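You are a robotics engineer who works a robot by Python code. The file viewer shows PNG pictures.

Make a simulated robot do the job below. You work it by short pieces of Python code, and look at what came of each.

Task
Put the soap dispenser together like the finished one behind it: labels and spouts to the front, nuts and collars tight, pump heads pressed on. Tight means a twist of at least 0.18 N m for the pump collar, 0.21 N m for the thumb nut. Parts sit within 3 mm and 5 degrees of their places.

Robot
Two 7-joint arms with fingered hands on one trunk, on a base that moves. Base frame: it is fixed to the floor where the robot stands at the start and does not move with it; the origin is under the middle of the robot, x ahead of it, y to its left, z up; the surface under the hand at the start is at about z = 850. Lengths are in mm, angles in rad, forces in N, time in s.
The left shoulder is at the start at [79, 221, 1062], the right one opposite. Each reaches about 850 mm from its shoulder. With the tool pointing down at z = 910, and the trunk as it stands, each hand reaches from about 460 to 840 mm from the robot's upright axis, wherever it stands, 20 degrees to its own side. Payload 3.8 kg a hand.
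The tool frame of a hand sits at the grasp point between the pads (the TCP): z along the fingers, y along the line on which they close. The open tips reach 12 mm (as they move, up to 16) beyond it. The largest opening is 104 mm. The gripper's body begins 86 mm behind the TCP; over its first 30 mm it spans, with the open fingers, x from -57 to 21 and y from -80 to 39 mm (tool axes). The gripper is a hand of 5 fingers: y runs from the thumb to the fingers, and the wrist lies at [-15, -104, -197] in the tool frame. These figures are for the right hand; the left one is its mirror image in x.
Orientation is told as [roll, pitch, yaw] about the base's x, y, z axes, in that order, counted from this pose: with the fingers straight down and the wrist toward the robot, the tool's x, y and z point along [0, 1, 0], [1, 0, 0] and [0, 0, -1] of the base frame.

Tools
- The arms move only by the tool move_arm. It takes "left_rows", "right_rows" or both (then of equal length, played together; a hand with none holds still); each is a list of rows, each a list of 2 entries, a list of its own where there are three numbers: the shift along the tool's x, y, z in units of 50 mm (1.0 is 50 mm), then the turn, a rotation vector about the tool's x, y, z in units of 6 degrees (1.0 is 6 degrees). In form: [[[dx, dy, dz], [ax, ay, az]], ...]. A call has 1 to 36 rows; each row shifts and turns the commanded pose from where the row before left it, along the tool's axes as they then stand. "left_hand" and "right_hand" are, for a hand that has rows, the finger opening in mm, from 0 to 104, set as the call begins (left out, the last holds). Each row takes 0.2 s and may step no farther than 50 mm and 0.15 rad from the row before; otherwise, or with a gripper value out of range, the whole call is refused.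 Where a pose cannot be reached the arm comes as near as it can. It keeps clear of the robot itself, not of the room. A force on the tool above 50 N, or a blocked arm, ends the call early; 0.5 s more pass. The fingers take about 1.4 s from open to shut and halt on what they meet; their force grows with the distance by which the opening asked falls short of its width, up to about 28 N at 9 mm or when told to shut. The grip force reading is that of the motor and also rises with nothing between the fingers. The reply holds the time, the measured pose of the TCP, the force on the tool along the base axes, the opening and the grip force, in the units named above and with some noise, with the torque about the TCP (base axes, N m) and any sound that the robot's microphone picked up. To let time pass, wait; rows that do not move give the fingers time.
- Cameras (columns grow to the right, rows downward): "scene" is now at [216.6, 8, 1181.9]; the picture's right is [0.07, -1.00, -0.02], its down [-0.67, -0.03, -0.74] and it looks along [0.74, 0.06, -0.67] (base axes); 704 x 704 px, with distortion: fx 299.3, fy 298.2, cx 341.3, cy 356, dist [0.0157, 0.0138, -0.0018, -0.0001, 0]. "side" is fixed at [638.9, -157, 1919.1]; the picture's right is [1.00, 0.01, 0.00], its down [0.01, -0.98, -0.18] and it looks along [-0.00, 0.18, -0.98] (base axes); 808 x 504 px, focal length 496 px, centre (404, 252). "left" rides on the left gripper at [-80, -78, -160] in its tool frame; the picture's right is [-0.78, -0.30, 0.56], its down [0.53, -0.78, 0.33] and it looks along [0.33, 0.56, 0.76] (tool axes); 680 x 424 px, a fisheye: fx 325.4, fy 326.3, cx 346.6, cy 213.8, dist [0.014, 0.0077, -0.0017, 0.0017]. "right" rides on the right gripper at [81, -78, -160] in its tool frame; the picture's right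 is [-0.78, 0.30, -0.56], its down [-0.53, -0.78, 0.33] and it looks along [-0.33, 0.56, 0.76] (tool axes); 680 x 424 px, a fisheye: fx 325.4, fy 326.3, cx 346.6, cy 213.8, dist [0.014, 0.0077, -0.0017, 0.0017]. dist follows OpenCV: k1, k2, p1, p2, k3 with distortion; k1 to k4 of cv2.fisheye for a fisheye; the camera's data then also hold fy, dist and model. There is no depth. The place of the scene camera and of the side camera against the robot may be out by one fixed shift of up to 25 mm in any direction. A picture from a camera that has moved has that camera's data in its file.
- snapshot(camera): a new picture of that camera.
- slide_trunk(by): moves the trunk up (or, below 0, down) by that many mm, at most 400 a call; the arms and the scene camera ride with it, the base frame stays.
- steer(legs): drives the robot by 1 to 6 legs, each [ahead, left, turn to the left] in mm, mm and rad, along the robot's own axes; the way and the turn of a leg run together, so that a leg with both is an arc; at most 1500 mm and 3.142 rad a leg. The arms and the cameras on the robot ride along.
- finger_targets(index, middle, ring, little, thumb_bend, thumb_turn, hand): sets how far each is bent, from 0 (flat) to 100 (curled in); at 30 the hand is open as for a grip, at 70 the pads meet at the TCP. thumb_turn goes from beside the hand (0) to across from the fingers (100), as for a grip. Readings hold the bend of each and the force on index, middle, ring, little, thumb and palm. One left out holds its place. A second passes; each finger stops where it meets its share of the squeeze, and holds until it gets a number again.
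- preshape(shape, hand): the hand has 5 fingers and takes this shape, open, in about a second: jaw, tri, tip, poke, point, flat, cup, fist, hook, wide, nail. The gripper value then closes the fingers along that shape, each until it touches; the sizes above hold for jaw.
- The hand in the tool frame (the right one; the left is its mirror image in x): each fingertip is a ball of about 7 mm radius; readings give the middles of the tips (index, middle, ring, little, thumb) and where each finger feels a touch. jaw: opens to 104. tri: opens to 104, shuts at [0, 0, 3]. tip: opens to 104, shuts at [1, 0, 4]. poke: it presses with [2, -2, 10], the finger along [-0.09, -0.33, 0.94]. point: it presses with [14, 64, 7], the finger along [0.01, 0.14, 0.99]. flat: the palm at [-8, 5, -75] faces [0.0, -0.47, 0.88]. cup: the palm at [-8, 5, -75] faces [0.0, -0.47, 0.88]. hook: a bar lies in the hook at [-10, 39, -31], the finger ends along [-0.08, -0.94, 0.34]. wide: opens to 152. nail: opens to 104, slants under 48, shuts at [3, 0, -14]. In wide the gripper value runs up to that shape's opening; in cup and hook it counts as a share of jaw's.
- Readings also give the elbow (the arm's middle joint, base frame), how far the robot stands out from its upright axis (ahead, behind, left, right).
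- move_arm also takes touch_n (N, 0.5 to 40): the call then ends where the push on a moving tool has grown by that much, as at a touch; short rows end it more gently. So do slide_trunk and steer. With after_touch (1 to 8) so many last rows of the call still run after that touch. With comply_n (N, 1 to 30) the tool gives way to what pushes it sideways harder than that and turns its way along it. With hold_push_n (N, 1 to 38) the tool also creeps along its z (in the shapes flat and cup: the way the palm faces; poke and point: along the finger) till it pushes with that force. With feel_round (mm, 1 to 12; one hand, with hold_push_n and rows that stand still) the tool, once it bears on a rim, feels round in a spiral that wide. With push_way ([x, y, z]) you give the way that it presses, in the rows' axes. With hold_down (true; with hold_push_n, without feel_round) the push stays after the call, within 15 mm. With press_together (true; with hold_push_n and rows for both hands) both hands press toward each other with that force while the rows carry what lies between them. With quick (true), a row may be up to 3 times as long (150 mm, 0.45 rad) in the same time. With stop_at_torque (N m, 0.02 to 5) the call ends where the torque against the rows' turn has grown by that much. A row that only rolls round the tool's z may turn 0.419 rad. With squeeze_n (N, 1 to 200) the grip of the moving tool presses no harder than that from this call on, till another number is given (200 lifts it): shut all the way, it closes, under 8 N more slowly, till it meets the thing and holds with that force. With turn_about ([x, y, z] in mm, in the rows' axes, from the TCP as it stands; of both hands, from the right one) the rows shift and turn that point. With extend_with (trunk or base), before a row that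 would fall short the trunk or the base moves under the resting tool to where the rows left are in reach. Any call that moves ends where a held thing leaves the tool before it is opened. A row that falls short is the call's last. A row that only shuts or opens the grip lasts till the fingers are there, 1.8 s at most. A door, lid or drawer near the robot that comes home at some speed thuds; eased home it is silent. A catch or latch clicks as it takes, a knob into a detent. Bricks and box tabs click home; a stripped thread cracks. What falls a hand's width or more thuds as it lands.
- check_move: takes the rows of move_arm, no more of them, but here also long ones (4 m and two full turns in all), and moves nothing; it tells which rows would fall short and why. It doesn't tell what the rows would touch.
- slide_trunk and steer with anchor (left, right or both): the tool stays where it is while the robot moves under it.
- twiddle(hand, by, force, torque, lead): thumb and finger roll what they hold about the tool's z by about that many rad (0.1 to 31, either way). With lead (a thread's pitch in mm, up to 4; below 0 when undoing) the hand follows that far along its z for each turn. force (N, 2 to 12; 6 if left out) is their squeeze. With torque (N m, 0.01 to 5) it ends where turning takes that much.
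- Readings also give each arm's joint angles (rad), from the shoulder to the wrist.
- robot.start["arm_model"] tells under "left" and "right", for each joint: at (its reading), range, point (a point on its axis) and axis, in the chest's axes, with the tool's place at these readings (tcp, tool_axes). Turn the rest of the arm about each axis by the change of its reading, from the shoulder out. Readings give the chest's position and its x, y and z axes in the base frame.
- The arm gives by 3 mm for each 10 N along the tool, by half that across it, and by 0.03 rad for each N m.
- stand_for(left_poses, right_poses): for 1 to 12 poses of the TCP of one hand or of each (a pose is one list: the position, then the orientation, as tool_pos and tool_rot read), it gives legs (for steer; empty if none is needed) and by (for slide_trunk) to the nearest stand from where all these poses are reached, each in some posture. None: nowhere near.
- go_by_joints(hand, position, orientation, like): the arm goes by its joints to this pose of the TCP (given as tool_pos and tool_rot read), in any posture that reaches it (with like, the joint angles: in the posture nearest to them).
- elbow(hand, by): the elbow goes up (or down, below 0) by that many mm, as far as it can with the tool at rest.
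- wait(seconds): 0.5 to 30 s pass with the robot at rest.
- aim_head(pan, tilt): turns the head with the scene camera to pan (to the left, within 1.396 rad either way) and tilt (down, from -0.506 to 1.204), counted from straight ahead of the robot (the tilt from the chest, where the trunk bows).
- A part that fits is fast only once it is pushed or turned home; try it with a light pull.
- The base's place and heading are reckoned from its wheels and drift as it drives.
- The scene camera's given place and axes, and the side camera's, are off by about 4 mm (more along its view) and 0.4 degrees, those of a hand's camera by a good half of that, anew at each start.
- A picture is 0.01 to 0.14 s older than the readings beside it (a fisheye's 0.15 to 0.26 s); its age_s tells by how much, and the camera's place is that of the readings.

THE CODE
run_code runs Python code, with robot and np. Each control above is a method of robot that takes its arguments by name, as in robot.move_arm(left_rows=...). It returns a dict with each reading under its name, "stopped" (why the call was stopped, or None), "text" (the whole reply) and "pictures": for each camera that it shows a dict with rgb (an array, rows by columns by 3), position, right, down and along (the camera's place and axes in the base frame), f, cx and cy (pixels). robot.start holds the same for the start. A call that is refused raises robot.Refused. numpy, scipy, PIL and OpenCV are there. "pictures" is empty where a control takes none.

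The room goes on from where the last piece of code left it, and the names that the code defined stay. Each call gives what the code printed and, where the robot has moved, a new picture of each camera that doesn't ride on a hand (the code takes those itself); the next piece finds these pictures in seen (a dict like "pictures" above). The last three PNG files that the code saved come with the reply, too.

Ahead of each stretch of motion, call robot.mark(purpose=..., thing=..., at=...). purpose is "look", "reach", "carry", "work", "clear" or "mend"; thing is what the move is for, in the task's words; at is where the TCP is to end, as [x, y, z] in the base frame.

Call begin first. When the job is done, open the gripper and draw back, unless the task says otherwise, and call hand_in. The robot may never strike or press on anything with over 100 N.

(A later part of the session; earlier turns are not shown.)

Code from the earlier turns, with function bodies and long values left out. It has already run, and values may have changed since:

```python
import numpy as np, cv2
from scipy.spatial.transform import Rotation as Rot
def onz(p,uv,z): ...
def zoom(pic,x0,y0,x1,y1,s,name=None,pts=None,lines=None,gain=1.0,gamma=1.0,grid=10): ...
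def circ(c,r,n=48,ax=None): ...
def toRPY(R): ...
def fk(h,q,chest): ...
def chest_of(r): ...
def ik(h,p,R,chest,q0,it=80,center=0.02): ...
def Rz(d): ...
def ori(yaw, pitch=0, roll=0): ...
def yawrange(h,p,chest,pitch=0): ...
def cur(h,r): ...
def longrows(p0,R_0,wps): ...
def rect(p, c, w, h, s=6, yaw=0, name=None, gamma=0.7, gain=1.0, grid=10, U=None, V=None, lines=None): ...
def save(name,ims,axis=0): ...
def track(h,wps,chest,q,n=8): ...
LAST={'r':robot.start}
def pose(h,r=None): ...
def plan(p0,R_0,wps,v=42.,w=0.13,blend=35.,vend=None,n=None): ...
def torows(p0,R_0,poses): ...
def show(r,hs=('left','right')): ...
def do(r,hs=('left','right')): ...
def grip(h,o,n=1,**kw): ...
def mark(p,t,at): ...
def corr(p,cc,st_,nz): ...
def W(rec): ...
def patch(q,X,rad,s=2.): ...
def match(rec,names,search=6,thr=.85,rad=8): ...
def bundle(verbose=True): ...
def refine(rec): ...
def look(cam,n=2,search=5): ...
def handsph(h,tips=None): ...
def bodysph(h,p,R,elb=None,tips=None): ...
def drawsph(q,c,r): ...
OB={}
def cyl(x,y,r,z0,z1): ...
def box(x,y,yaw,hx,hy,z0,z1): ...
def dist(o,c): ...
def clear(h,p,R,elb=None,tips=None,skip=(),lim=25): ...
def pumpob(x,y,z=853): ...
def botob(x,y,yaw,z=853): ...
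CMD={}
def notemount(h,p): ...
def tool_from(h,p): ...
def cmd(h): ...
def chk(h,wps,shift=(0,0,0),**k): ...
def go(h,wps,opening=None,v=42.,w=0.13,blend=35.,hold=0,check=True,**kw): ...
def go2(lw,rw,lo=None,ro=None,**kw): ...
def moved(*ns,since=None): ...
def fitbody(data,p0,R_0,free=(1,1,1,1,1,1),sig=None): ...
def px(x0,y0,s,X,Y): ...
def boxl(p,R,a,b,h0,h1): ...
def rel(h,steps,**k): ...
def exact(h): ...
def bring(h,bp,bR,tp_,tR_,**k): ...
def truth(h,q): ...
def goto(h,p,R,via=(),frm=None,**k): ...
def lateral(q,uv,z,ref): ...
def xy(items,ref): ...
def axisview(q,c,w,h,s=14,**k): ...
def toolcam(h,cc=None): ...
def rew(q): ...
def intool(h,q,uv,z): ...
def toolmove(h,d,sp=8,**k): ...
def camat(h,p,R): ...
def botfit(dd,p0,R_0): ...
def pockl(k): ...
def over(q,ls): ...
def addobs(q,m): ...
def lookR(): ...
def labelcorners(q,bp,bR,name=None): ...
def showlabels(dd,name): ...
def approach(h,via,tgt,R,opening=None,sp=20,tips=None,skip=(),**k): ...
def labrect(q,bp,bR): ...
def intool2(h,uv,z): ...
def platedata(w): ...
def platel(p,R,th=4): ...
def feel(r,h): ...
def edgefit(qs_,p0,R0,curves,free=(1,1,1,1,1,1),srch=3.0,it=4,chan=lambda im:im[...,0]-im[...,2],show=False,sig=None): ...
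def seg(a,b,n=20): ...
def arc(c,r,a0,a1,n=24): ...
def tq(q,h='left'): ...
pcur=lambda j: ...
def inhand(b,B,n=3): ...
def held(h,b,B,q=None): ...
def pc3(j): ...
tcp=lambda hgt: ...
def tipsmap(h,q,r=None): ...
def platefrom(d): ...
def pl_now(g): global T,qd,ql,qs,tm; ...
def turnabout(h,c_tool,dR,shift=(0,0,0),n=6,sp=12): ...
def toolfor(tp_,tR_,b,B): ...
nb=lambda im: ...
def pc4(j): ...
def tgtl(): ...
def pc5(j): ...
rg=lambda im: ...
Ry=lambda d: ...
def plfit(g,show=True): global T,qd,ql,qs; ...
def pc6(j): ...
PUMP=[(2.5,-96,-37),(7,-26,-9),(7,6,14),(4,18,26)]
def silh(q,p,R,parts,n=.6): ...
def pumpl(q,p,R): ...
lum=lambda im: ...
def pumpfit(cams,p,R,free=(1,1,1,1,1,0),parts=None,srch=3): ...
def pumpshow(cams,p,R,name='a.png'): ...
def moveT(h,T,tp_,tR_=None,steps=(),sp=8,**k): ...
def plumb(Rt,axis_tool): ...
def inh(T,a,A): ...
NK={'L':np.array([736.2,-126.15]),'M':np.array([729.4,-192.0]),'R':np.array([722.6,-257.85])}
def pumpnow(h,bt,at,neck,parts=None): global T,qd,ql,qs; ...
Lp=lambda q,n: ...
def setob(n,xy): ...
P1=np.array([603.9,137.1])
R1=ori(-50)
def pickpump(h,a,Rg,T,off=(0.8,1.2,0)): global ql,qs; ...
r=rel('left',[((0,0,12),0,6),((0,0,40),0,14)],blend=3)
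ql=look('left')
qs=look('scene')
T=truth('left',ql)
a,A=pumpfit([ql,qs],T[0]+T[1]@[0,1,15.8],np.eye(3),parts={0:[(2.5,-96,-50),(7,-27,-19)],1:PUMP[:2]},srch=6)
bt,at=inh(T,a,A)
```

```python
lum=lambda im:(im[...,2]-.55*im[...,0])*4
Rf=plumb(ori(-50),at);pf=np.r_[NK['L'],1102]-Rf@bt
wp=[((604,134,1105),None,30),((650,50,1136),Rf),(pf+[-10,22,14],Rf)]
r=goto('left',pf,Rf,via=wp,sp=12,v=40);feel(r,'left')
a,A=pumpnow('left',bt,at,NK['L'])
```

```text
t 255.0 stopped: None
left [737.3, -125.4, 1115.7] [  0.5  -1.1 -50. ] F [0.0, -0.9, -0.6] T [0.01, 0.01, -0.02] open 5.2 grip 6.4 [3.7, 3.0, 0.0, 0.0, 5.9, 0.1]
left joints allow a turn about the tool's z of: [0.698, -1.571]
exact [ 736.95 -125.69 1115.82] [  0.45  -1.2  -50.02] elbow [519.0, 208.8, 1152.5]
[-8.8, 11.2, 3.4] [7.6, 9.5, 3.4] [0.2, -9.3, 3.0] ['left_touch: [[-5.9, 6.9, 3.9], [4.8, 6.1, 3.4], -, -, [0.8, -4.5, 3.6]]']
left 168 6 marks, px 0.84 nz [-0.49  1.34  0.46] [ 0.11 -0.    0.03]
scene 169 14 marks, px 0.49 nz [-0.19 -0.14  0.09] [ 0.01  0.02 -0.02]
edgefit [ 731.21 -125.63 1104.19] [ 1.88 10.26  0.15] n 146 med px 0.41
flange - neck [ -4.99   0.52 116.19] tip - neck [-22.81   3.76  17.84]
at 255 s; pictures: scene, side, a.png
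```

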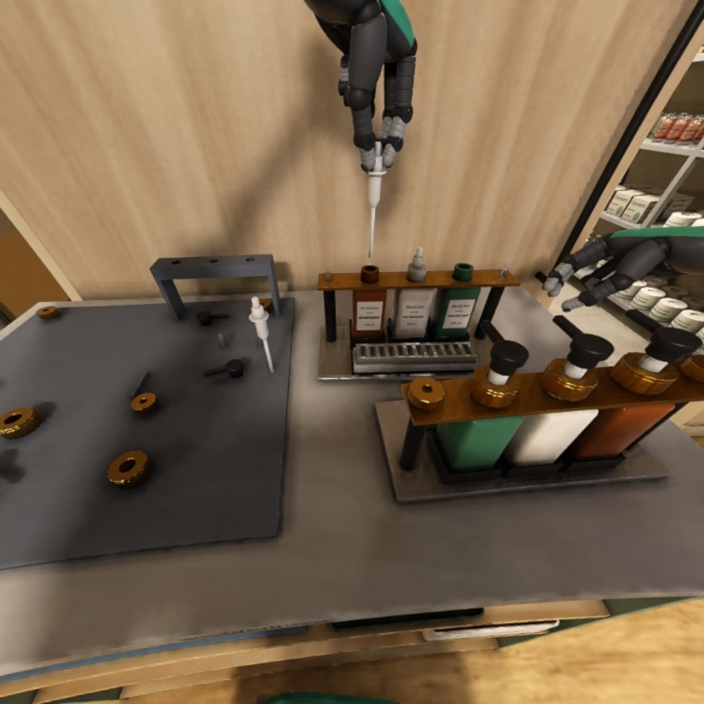

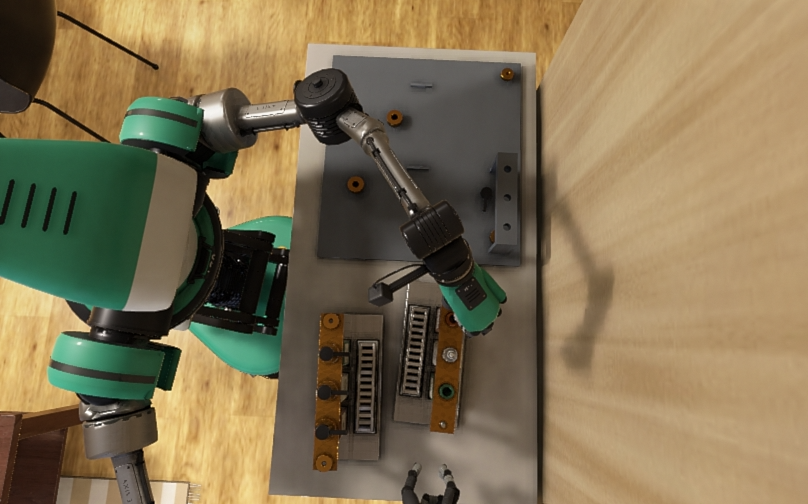

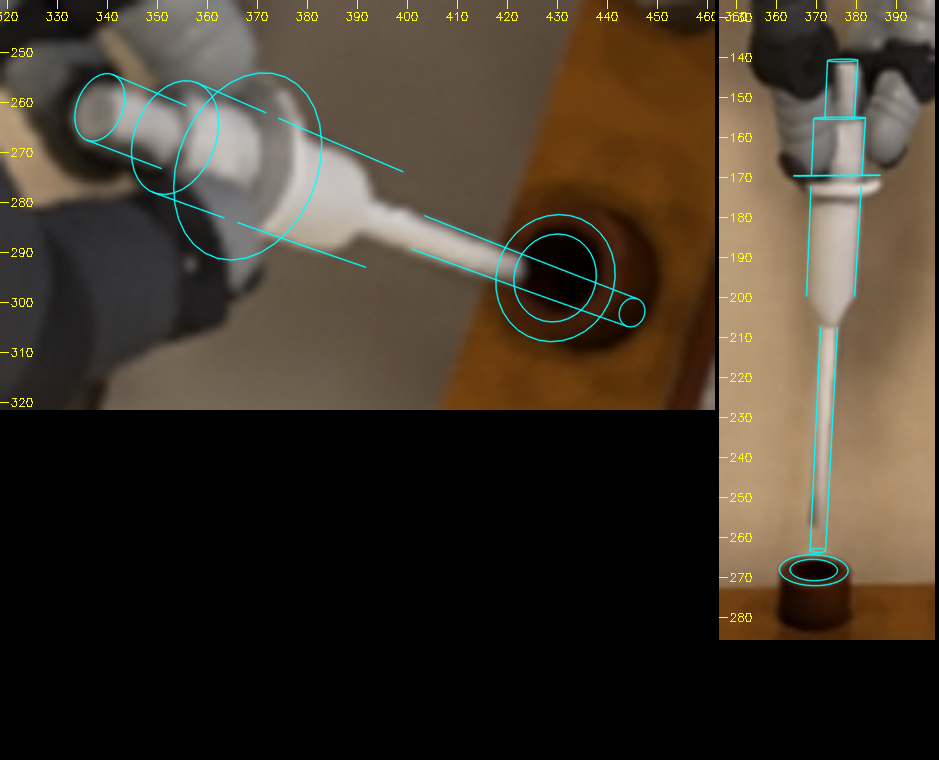

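```python
a=T[0]+T[1]@bt;v=T[1]@at;print(a-np.r_[NK['L'],988],a-100*v-np.r_[NK['L'],988])
A=Rot.from_rotvec(np.cross([0,0,1.],v)).as_matrix();pumpshow([ql,qs],a,A,'b.png')
d=np.r_[NK['L'],988]-(a-40*v);d[2]=0;print(d)
h0=a[2]-988
r=rel('left',[(d+[0,0,-8],0,6),(d+[0,0,-(h0-44)],0,13)],blend=3);feel(r,'left')
ql=look('left');qs=look('scene');T=truth('left',ql);a=T[0]+T[1]@bt;v=T[1]@at;print(a-np.r_[NK['L'],988],a-30*v-np.r_[NK['L'],988])
def pumpview(a,v,neck):
    A=Rot.from_rotvec(np.cross([0,0,1.],v)).as_matrix();ims=[]
    for q in(ql,qs):
        L=over(q,pumpl(q,a,A)+[circ(np.r_[neck,988],12,32),circ(np.r_[neck,988],8.3,32)]);b=np.concatenate(L);lo=np.maximum(np.floor(b.min(0)-14).astype(int),0);hi=np.ceil(b.max(0)+14).astype(int)
        s=max(2,min(9,int(750/max(hi-lo))));im=np.array(zoom(q,lo[0],lo[1],hi[0],hi[1],s,lines=L));pad=np.zeros((760,im.shape[1],3),np.uint8);pad[:min(760,len(im))]=im[:760];ims.append(pad)
    save('a.png',ims,1)
pumpview(a,v,NK['L'])
```

```text
[  0.97   0.51 113.39] [ 1.49  0.87 13.4 ]
[-1.18 -0.65  0.  ]
t 256.9 stopped: None
left [735.8, -125.5, 1048.2] [  0.5  -1.3 -50.1] F [0.1, 0.7, 0.5] T [0.04, 0.01, 0.01] open 5.2 grip 5.5 [3.6, 3.0, 0.0, 0.0, 5.7, 0.0]
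left joints allow a turn about the tool's z of: [1.047, -1.92]
exact [ 735.59 -125.93 1048.04] [  0.38  -1.37 -50.04] elbow [524.5, 229.9, 1121.4]
[-8.8, 11.2, 3.4] [8.9, 9.0, 3.5] [0.2, -9.3, 3.0] ['left_touch: [[-6.3, 6.9, 4.0], [5.2, 5.6, 3.9], -, -, [-0.1, -5.4, 3.7]]']
left 170 4 marks, px 0.18 nz [-0.7   0.7   0.88] [ 0.02  0.03 -0.02]
scene 171 14 marks, px 0.29 nz [-0.3   0.07 -0.12] [ 0.01  0.   -0.03]
[-0.55 -0.9  45.73] [-0.39 -0.93 15.73]
at 257 s; pictures: scene, side, b.png, a.png
```

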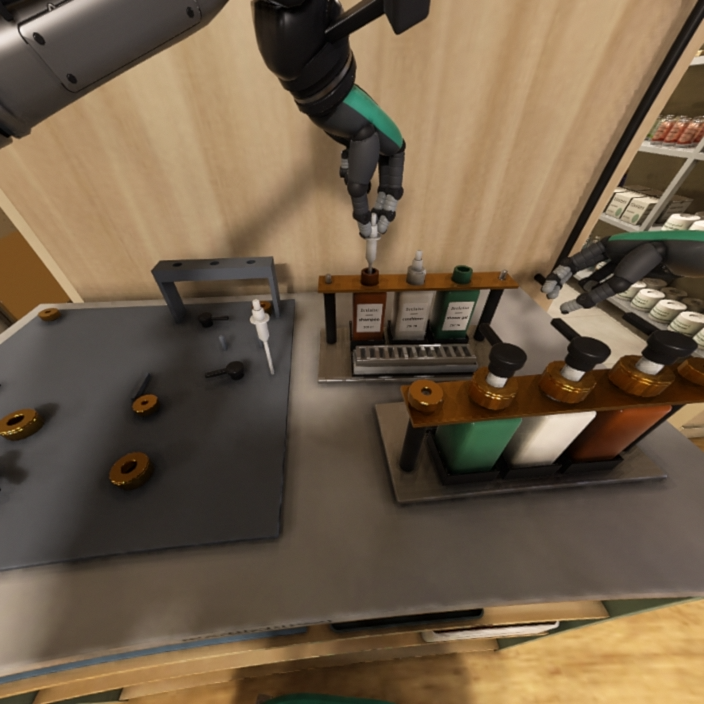

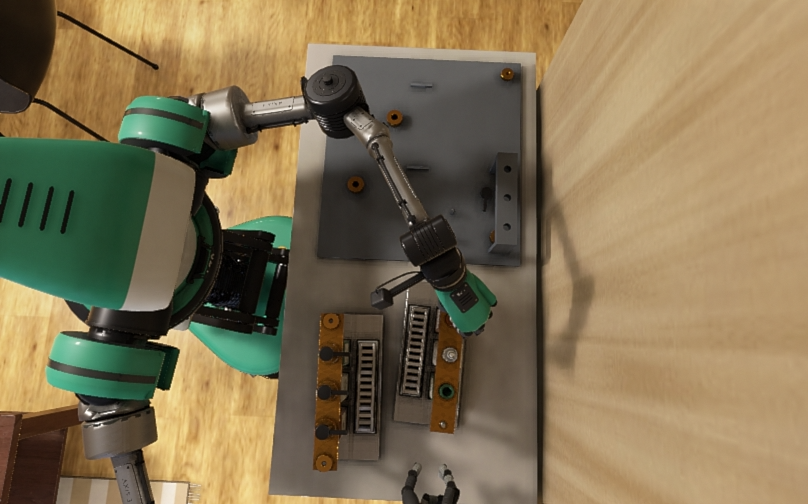

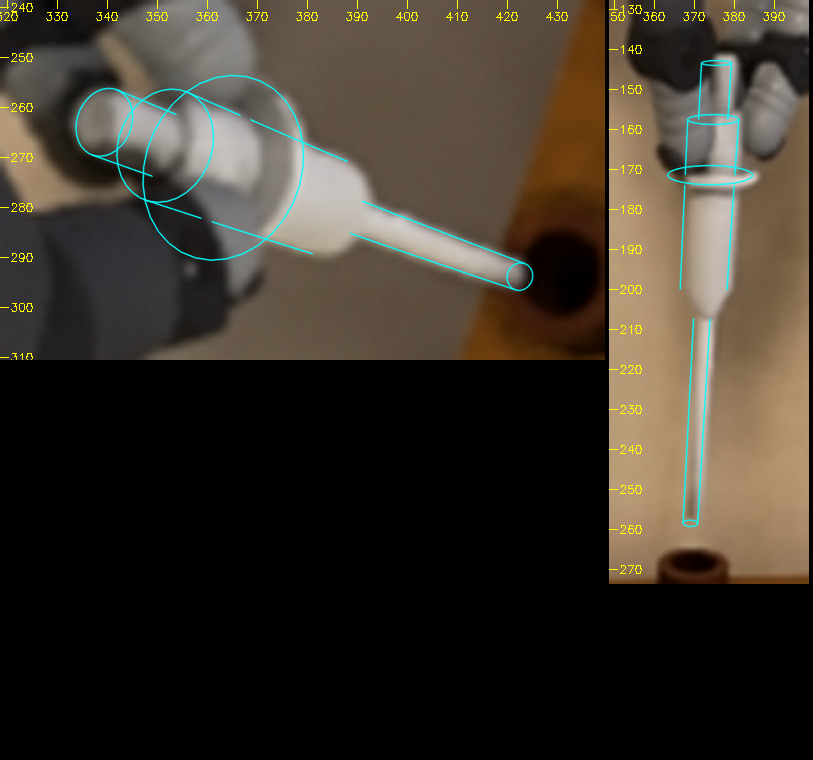

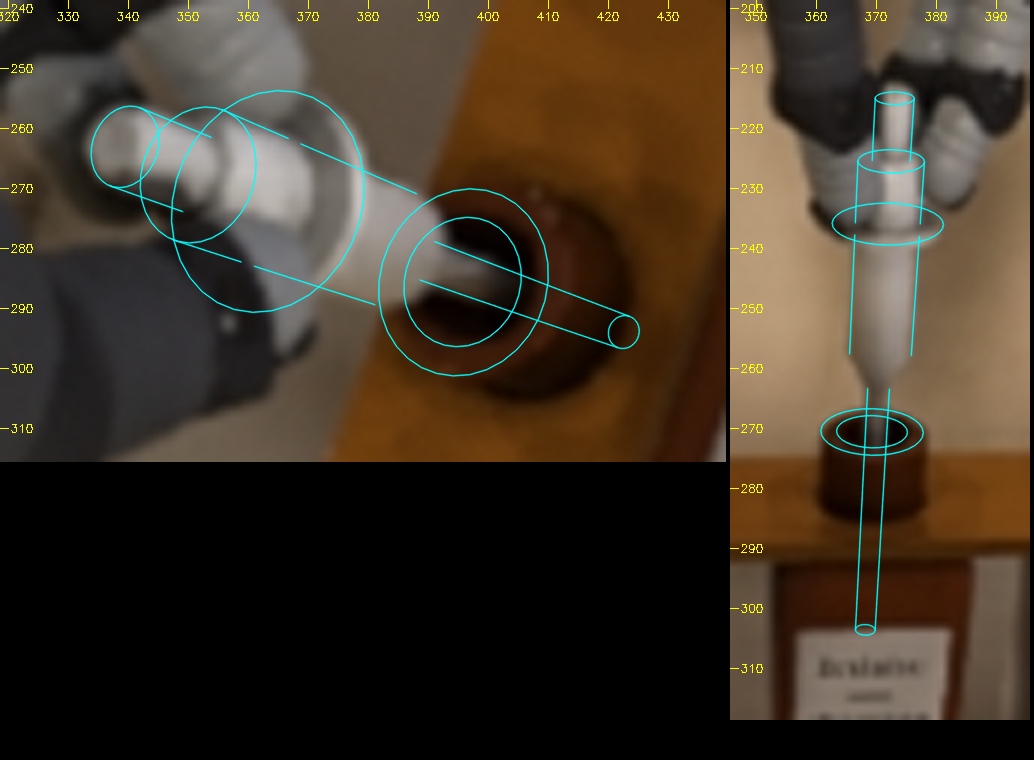

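```python
r=rel('left',[((0.4,.8,-9),0,5),((0.4,.8,-38),0,6),((0.4,.8,-49),0,2.5)],touch_n=3,blend=1);feel(r,'left')
ql=look('left');qs=look('scene');T=truth('left',ql);a=T[0]+T[1]@bt;print(a-np.r_[NK['L'],988])
pumpview(np.r_[NK['L'],988],np.array([0,1e-6,1.]),NK['L'])
assert abs(a[2]-988)<2.5
OB.pop('pump1');setob('pL',NK['L'])
mark('clear','pump',(736,-126,1050))
r=rel('left',[((0,0,12),0,6),((0,0,50),0,16)],opening=26,blend=3)
r=do(robot.preshape(shape='tip',hand='left'),('left',));feel(r,'left')
N2=np.array([874.9,436.3]);P2=np.array([678.8,27.2])
for yw in (10,0,-10,-20): print(yw,chk('left',[((800,300,1040),ori(yw)),(np.r_[N2,920],ori(yw)),(np.r_[N2,870],ori(yw))]),clear('left',np.r_[N2,872],ori(yw),None,[[-1,27,3.5],[9,-4,-45],[25,-7,-56],[37,-8,-62],[0,-28,3]],lim=40))
for yw in (10,0,-10): print(yw,chk('right',[((680,-400,1060),ori(-8,0,15)),((665,-100,1070),ori(yw)),(np.r_[P2,1012],ori(yw)),(np.r_[P2,974],ori(yw)),(np.r_[P2,1135],ori(yw)),(np.r_[NK['R'],1125],ori(yw)),(np.r_[NK['R'],1004],ori(yw))]))
```

```text
t 260.0 stopped: None
left [738.1, -123.2, 1000.9] [  0.4  -1.4 -50.1] F [-0.6, 1.0, 1.5] T [-0.05, -0.01, 0.01] open 5.2 grip 6.1 [4.4, 3.0, 0.0, 0.1, 6.5, 0.0]
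left joints allow a turn about the tool's z of: [1.047, -1.92]
exact [ 738.17 -124.03 1001.04] [  0.42  -1.37 -50.06] elbow [527.8, 245.0, 1097.8]
[-8.8, 11.2, 3.4] [8.9, 9.0, 3.5] [-1.5, -9.5, 3.0] ['left_touch: [[-5.9, 6.7, 4.2], [4.2, 6.0, 3.7], -, -, [-1.2, -4.6, 2.9]]']
left 172 5 marks, px 0.35 nz [-0.21  0.22 -0.55] [ 0.07 -0.03 -0.06]
scene 173 14 marks, px 0.33 nz [-0.39  0.06  0.01] [ 0.03  0.01 -0.04]
[ 2.99  0.23 -2.29]
t 261.6 stopped: None
left [734.8, -124.0, 1049.9] [  0.4  -1.3 -50.1] F [-0.4, 0.7, 0.9] T [0.0, -0.06, 0.06] open 24.2 grip 0.1 [0.0, 0.0, 0.0, 0.0, 0.1, 0.1]
left joints allow a turn about the tool's z of: [1.047, -1.92]
exact [ 735.95 -124.3  1049.98] [  0.42  -1.36 -50.08] elbow [524.2, 231.0, 1119.7]
t 262.5 stopped: None
left [734.9, -123.7, 1049.8] [  0.4  -1.3 -50.1] F [0.0, -0.6, 0.1] T [0.01, -0.01, 0.02] open 90.9 grip 0.1 [0.0, 0.0, 0.0, 0.0, 0.0, 0.0]
[-0.9, 57.5, 2.7] [8.9, -4.3, -42.6] [-0.1, -58.5, 1.8] []
10 every row is in reach |  {'wall': (10.3, 24)}
0 every row is in reach |  {'wall': (10.2, 24)}
-10 every row is in reach |  {'wall': (11.4, 24)}
-20 every row is in reach |  {'wall': (11.6, 17)}
10 right hand would fall short: row 18, 19, 21, 22, 23, 24, 25, 26 (row 18: the arm would meet the other arm; short by 37.0 mm and 0.0 rad; another posture of the arm reaches the last pose; with extend_with the robot looks for a place from which the rows are in reach) | 
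0 right hand would fall short: row 17, 18, 19 (row 17: the arm would meet the other arm; short by 10.0 mm and 0.0 rad; another posture of the arm reaches the last pose; with extend_with the robot looks for a place from which the rows are in reach) | 
-10 right hand would fall short: row 17, 18, 19 (row 17: the arm would meet the other arm; short by 27.0 mm and 0.0 rad; another posture of the arm reaches the last pose; with extend_with the robot looks for a place from which the rows are in reach) |
at 263 s; pictures: scene, side, a.png
```

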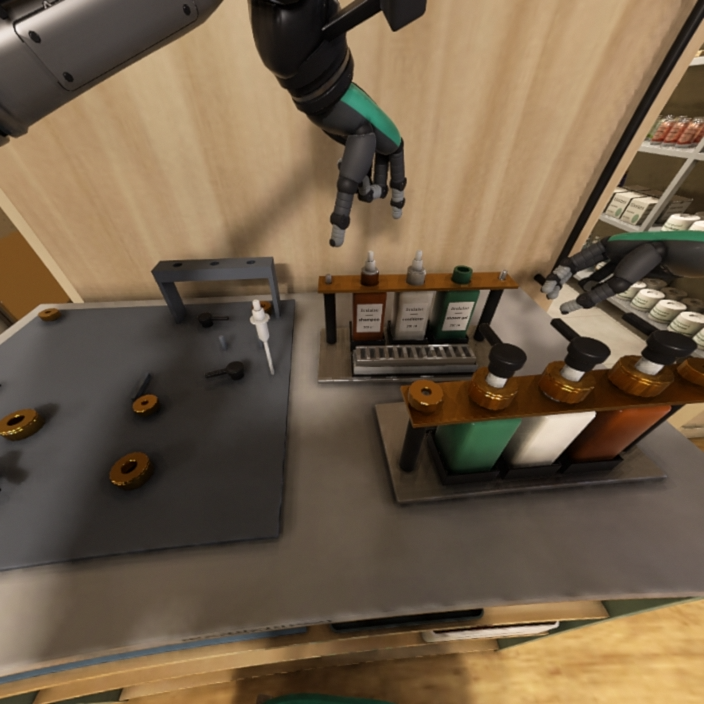

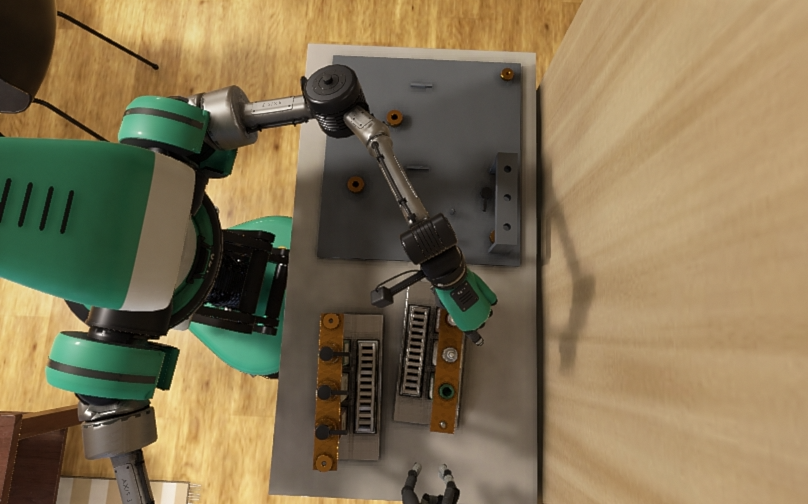

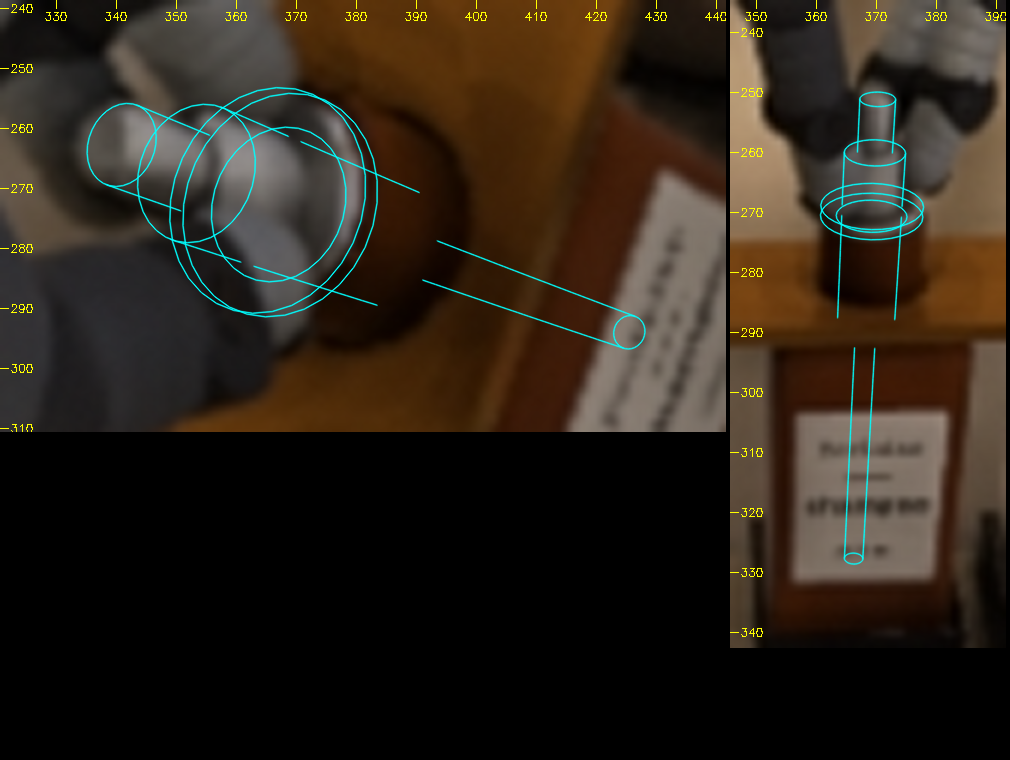

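```python
qd=look('side');print([onz(qd,uv,853) for uv in((537,75),(537,300),(543,300))])
def offs(h,p,R):
    pc,Rc=cmd(h);pe,Re=exact(h);return np.array(p,float)+pc-pe,(Rc@Re.T)@R
CMD['right']=None
R2=ori(0);RN=ori(-10)
lw=[offs('left',(770,120,1055),ori(-35)),offs('left',(840,400,1000),RN),offs('left',(860,434,925),RN)]
rw=[offs('right',(685,-402,1040),ori(-8,0,22)),offs('right',(665,-250,1078),ori(-4,0,4)),offs('right',(672,5,1058),R2),offs('right',np.r_[P2,1012]-R2@[0,1.2,0],R2)]
for h,w,tp in(('left',lw,LAST['r']['left_fingertips']),('right',rw,LAST['r']['right_fingertips'])):
    m={}
    for p,Rq in plan(*cmd(h),w):
        for n,v in clear(h,p,Rq,None,tp,lim=25).items(): m[n]=min(m.get(n,v),v)
    print(h,m)
mark('reach','pump',np.r_[P2,974])
r=go2(lw,rw,lo=42,ro=26)
qr=look('right');ql=look('left');qs=look('scene');T=truth('right',qr);print(T[0],np.degrees(toRPY(T[1])));feel(r,'right');feel(r,'left')
lum=lambda im:im[...,2]*1.6
a,A=pumpfit([qr,qs],np.r_[P2,959],np.eye(3),parts={0:[(2.5,-96,-50),(7,-27,-19),(4,21,27)]},free=(1,1,1,0,0,0),srch=5);pumpshow([qr,qs],a,A)
save('b.png',[zoom(ql,200,150,520,400,4)])
```

```text
[array([949.62, 444.72, 853.  ]), array([929.45, -79.49, 853.  ]), array([942.29, -79.36, 853.  ])]
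left {'wall': (13.0, 25)}
right {'pump2': (20.1, 26)}
t 270.2 stopped: None
left [855.2, 437.2, 922.8] [ -0.1   0.2 -10. ] F [-0.2, -0.4, -0.2] T [0.01, 0.01, 0.02] open 43.1 grip 0.1 [0.0, 0.0, 0.1, 0.0, 0.1, 0.0]
right [676.2, 26.4, 1010.9] [ 0.   0.1 -0.1] F [0.6, 0.2, -0.2] T [0.0, -0.02, -0.01] open 26.6 grip 0.1 [0.0, 0.1, 0.0, 0.0, 0.1, 0.0]
left joints allow a turn about the tool's z of: [0.349, -1.745] | right joints allow a turn about the tool's z of: [1.222, -0.873]
exact [855.44 436.58 923.25] [ -0.1    0.21 -10.08] elbow [435.9, 424.4, 1063.1]
exact [ 675.02   26.3  1011.27] [ 0.    0.1  -0.12] elbow [436.3, -282.8, 1153.6]
right 175 6 marks, px 0.33 nz [ 1.57  1.03 -0.51] [ 0.01 -0.06  0.09]
left 176 1 marks, px -1.00 nz [0. 0. 0.] [0. 0. 0.]
scene 177 13 marks, px 0.29 nz [-0.47 -0.08 -0.2 ] [ 0.01 -0.01 -0.03]
[ 675.68   27.38 1011.18] [ 0.02  0.08 -0.1 ]
[7.9, 20.8, 4.2] [-8.5, 20.6, 3.6] [0.4, -20.5, 2.8] []
[-0.2, 28.0, 3.6] [8.9, -3.8, -47.0] [-0.2, -29.6, 3.0] []
edgefit [677.64  26.8  959.48] [0. 0. 0.] n 207 med px 0.13
at 270 s; pictures: scene, side, a.png, b.png
```

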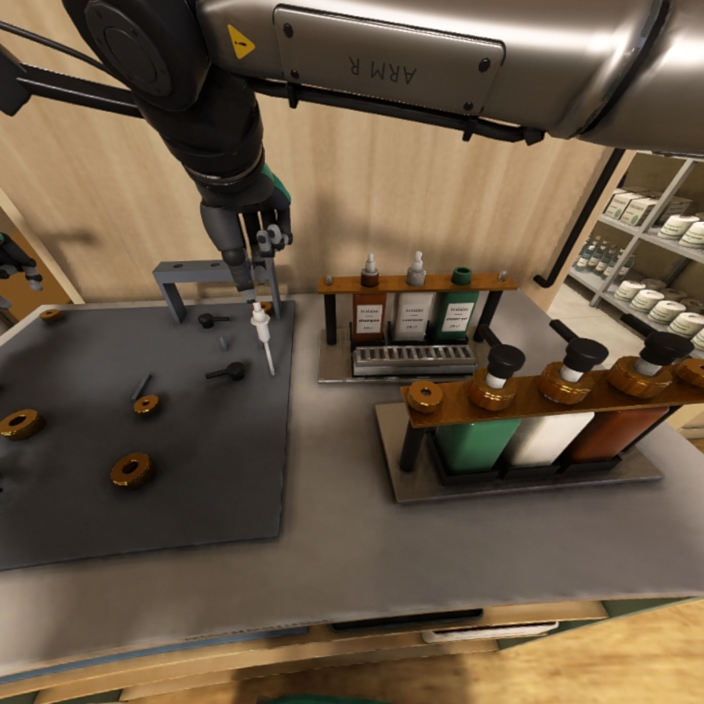

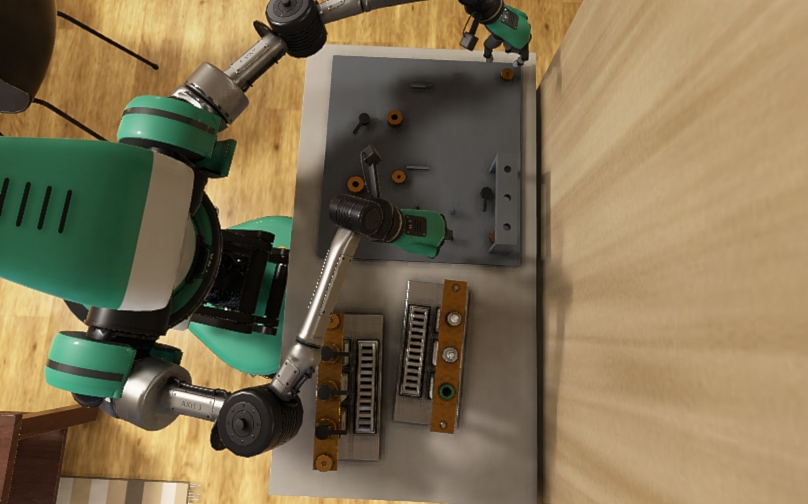

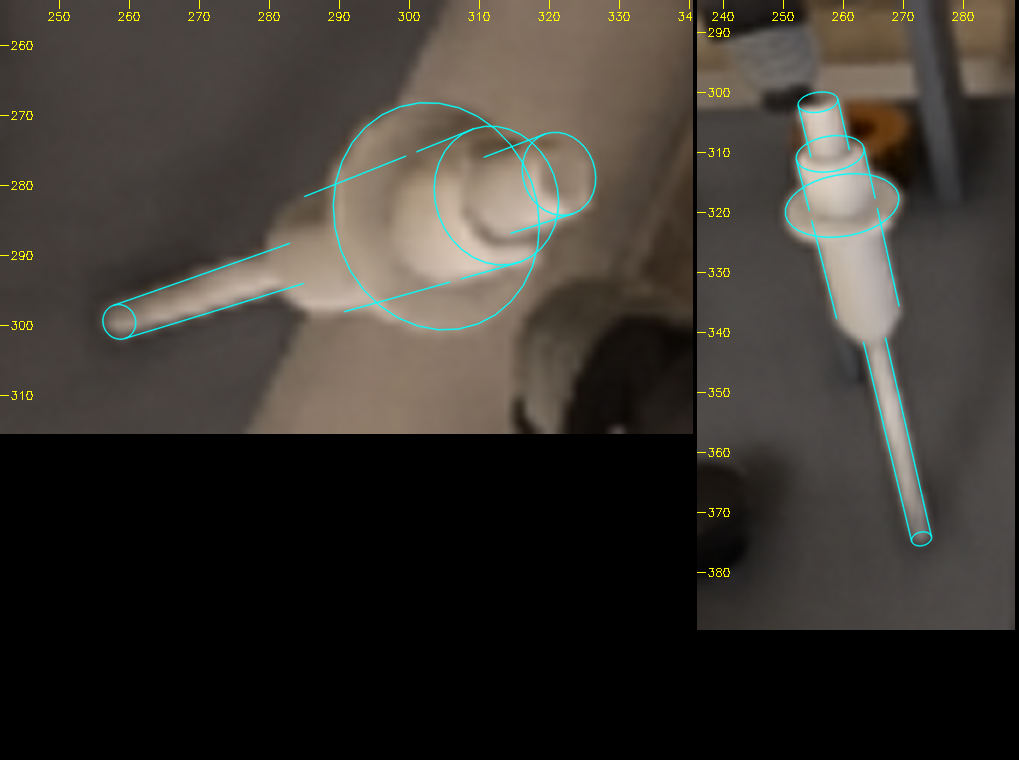

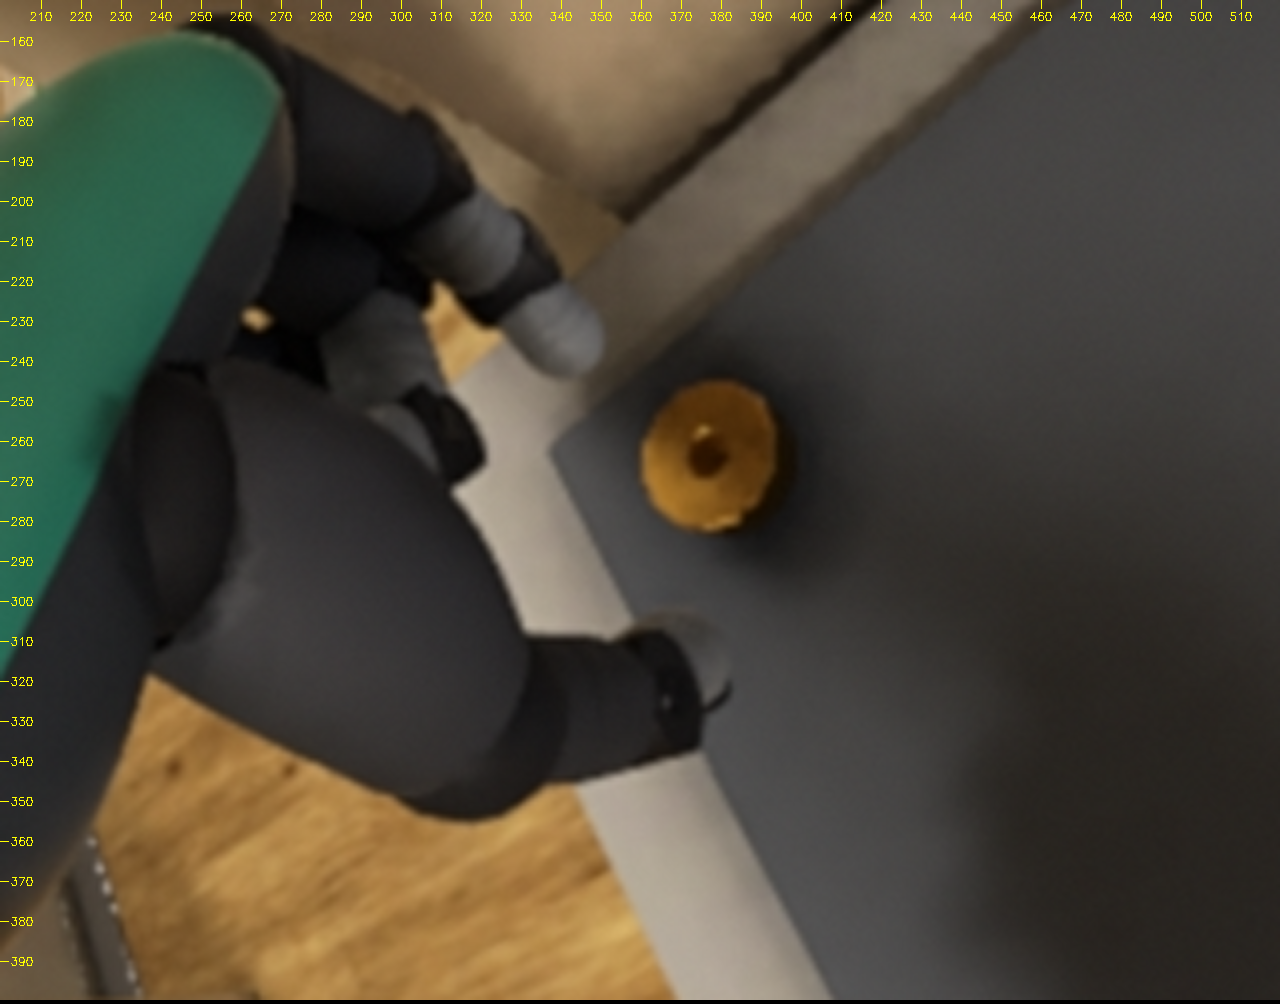

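```python
a=pickpump('right',a+[.5,.1,-.4],R2,T,off=(0,1.2,0))
mark('carry','pump',np.r_[NK['R'],1004])
r=rel('right',[((0,0,12),0,6),((0,0,40),0,14)],blend=3);feel(r,'right')
ql=look('right');qs=look('scene');T=truth('right',ql)
a,A=pumpfit([ql,qs],T[0]+T[1]@[0,1,15.8],np.eye(3),parts={0:[(2.5,-96,-50),(7,-27,-19)],1:PUMP[:2]},srch=6);pumpshow([ql,qs],a,A)
bt,at=inh(T,a,A);print(bt,at)
```

```text
t 271.9 stopped: None
right [679.2, 25.6, 974.3] [ 0.   0.1 -0.2] F [-0.3, -0.9, 0.3] T [0.03, 0.02, 0.02] open 26.6 grip 0.0 [0.0, 0.0, 0.1, 0.0, 0.0, 0.1]
right joints allow a turn about the tool's z of: [1.222, -0.873]
exact [678.44  26.23 974.27] [-0.02  0.12 -0.19] elbow [439.4, -287.2, 1138.3]
right 178 5 marks, px 0.48 nz [2.16 0.   1.04] [ 0.   -0.09  0.02]
scene 179 12 marks, px 0.51 nz [-0.41  0.2  -0.26] [-0.   -0.03 -0.05]
edgefit [678.16  27.06 958.55] [0. 0. 0.] n 171 med px 0.13
pump in tool [ 0.17 -1.97  4.87]
Traceback (most recent call last):
  File "code136", line 1, in <module>
    a=pickpump('right',a+[.5,.1,-.4],R2,T,off=(0,1.2,0))
  File "code131", line 7, in pickpump
    if abs(e[0]-off[0])>2.2 or abs(e[1]-off[1])>3 or abs(e[2]-3.8)>2: pumpshow([ql,qs],a,A);raise Exception('off centre')
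                                                                                            ^^^^^^^^^^^^^^^^^^^^^^^^^^^^^
Exception: off centre
at 272 s; pictures: scene, side, a.png
```

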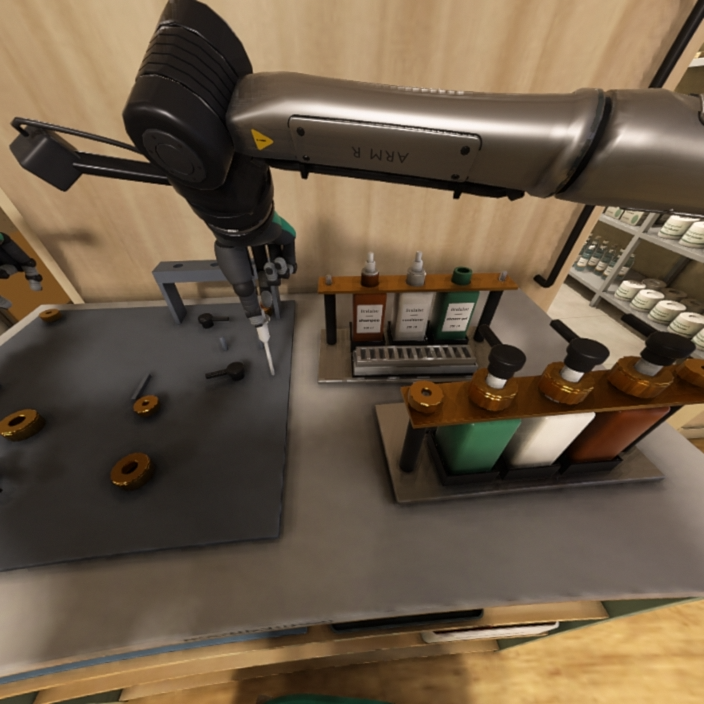

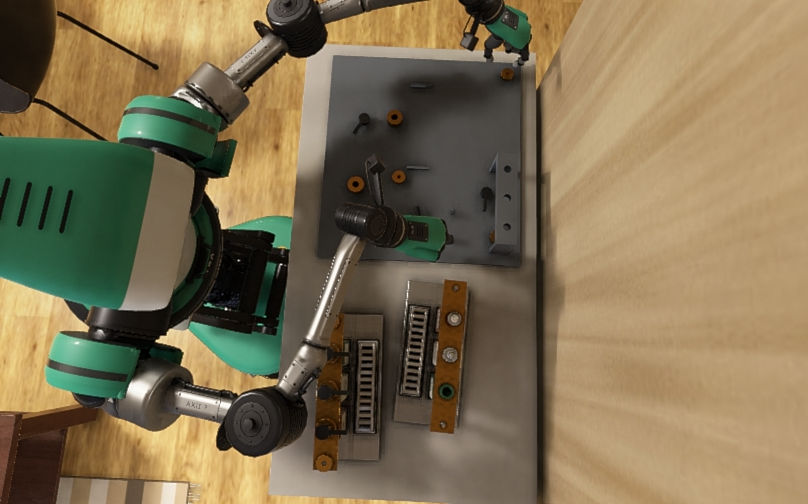

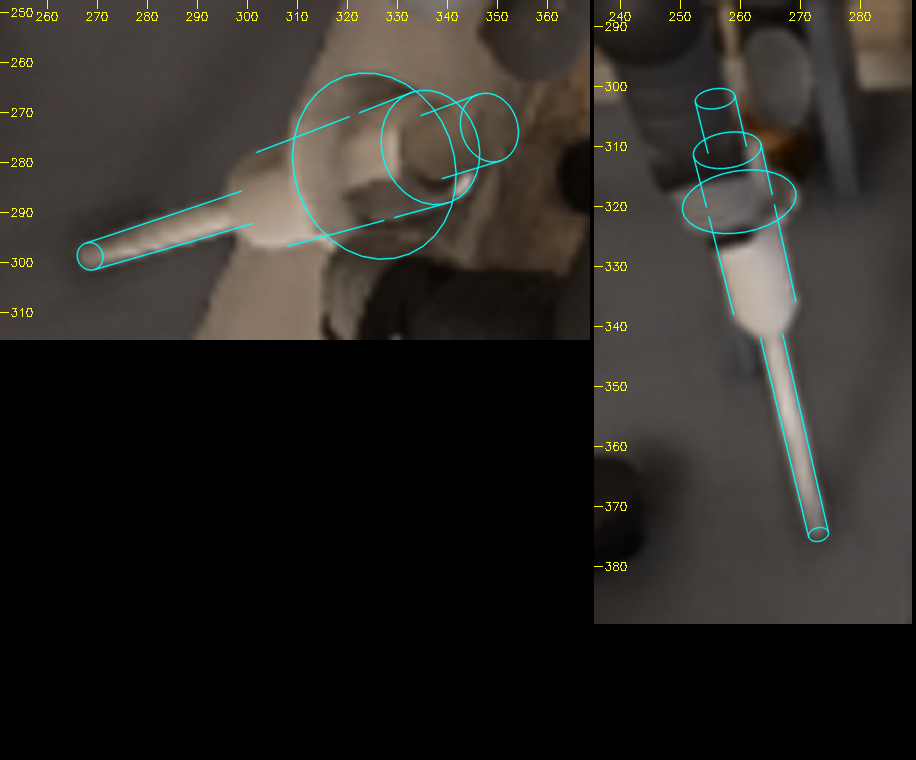

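```python
r=rel('right',[((-2.6,0,-.6),0,3)],opening=0,squeeze_n=6,hold=5);feel(r,'right')
if r['right_grasp_force']<3: r=grip('right',0);feel(r,'right')
assert r['right_opening']>2 and r['right_grasp_force']>3
mark('carry','pump',np.r_[NK['R'],1004])
r=rel('right',[((0,0,12),0,6),((0,0,40),0,14)],blend=3);feel(r,'right')
ql=look('right');qs=look('scene');T=truth('right',ql)
a,A=pumpfit([ql,qs],T[0]+T[1]@[0,1,15.8],np.eye(3),parts={0:[(2.5,-96,-50),(7,-27,-19)],1:PUMP[:2]},srch=6);pumpshow([ql,qs],a,A)
bt,at=inh(T,a,A);print(bt,at)
```

```text
t 273.8 stopped: None
right [677.7, 25.2, 975.3] [ 0.   0.1 -0.1] F [-0.2, 0.0, 0.5] T [-0.05, -0.01, -0.01] open 6.8 grip 5.7 [2.8, 2.7, 0.0, 0.0, 5.5, 0.1]
right joints allow a turn about the tool's z of: [1.222, -0.873]
exact [676.66  26.02 975.07] [-0.05  0.05 -0.08] elbow [441.2, -286.8, 1136.9]
[8.8, 8.6, 4.4] [-8.9, 8.8, 4.1] [0.3, -12.5, 3.3] ['right_touch: [[5.5, 6.1, 4.7], [-5.7, 4.8, 4.4], -, -, [1.4, -6.0, 3.4]]']
t 275.3 stopped: None
right [675.8, 27.4, 1015.3] [ 0.   0.1 -0.1] F [0.0, 0.9, -0.3] T [0.0, 0.01, 0.03] open 6.1 grip 5.5 [2.7, 2.9, 0.0, 0.0, 5.3, 0.0]
right joints allow a turn about the tool's z of: [1.222, -0.873]
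exact [ 675.75   27.24 1014.62] [ 0.02  0.08 -0.17] elbow [439.4, -281.9, 1154.9]
[8.8, 8.6, 4.4] [-8.9, 8.8, 4.1] [0.3, -12.5, 3.3] ['right_touch: [[4.9, 5.9, 4.0], [-5.2, 4.8, 4.0], -, -, [0.4, -5.6, 3.0]]']
right 180 7 marks, px 0.41 nz [ 1.26  0.13 -2.04] [-0.03  0.01  0.16]
scene 181 13 marks, px 0.32 nz [-0.3  -0.19 -0.35] [ 0.02 -0.02 -0.02]
edgefit [676.75  27.92 997.93] [ 0.21 -0.35 -0.  ] n 172 med px 0.12
[ 0.58 -0.38 14.  ] [-0.   -0.01 -1.  ]
at 275 s; pictures: scene, side, a.png
```

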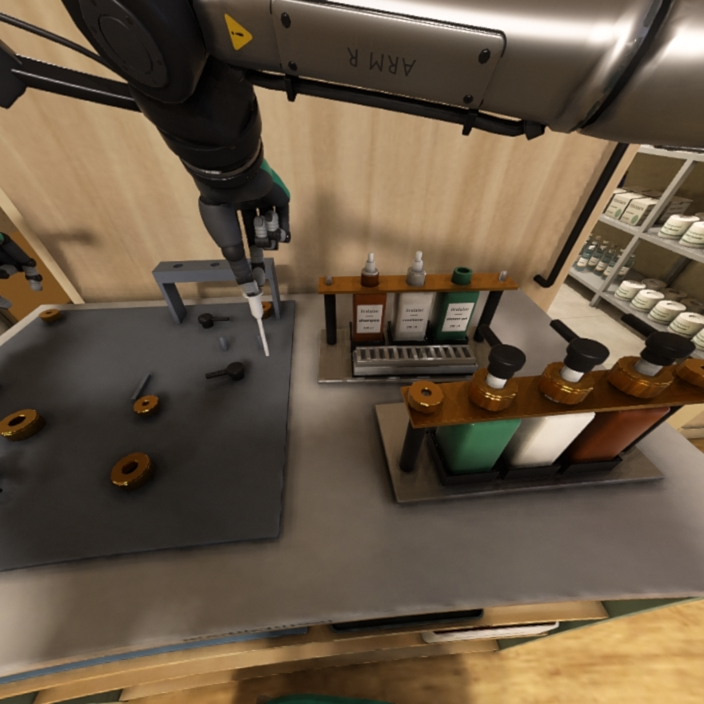

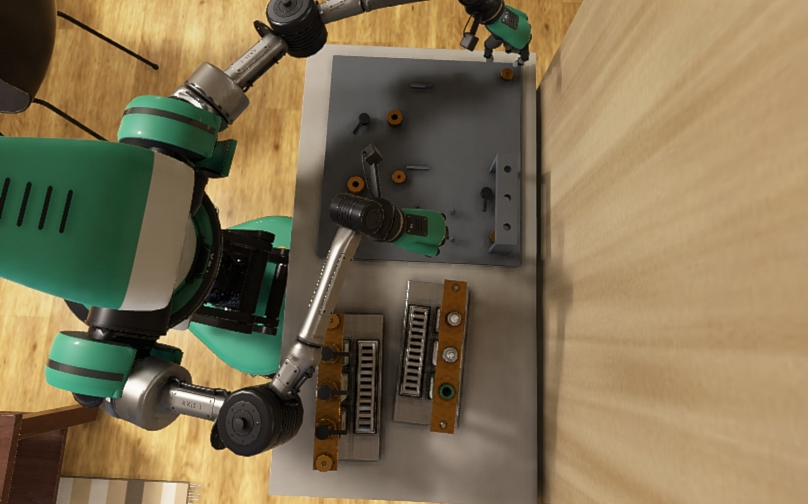

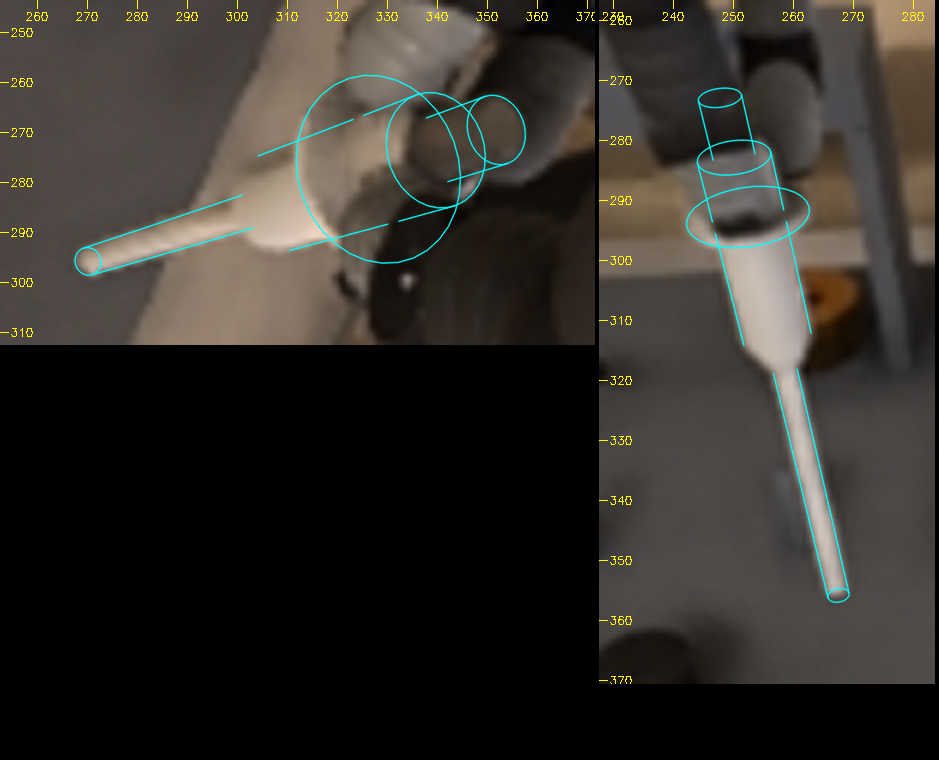

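```python
OB.pop('pump2')
Rf=plumb(ori(-6),at);pf=np.r_[NK['R'],1102]-Rf@bt
wp=[((675,-30,1090),None),((688,-235,1128),Rf)]
r=goto('right',pf,Rf,via=wp,sp=14,v=40);feel(r,'right')
ql=look('right');qs=look('scene');T=truth('right',ql);a=T[0]+T[1]@bt;v=T[1]@at;print(a-np.r_[NK['R'],988],a-100*v-np.r_[NK['R'],988])
pumpview(a,v,NK['R'])
```

```text
t 278.3 stopped: None
right [723.9, -259.4, 1115.9] [-0.1  0.2 -5.5] F [0.0, 0.8, -0.5] T [0.03, 0.01, -0.02] open 6.0 grip 5.8 [2.8, 2.9, 0.0, 0.0, 5.3, 0.0]
right joints allow a turn about the tool's z of: [1.571, -0.349]
exact [ 723.72 -258.67 1116.34] [-0.1   0.18 -5.55] elbow [369.3, -417.0, 1156.5]
[8.8, 8.6, 4.4] [-8.9, 8.8, 4.1] [0.3, -12.5, 3.3] ['right_touch: [[5.0, 5.5, 4.1], [-4.9, 5.1, 3.9], -, -, [0.9, -5.8, 3.0]]']
right 182 7 marks, px 0.66 nz [ 0.01 -0.08 -0.61] [-0.03  0.06  0.11]
scene 183 14 marks, px 0.32 nz [-0.18 -0.38 -0.06] [ 0.01 -0.   -0.  ]
[  0.58   0.46 114.14] [ 0.95  0.48 14.14]
at 278 s; pictures: scene, side, a.png
```

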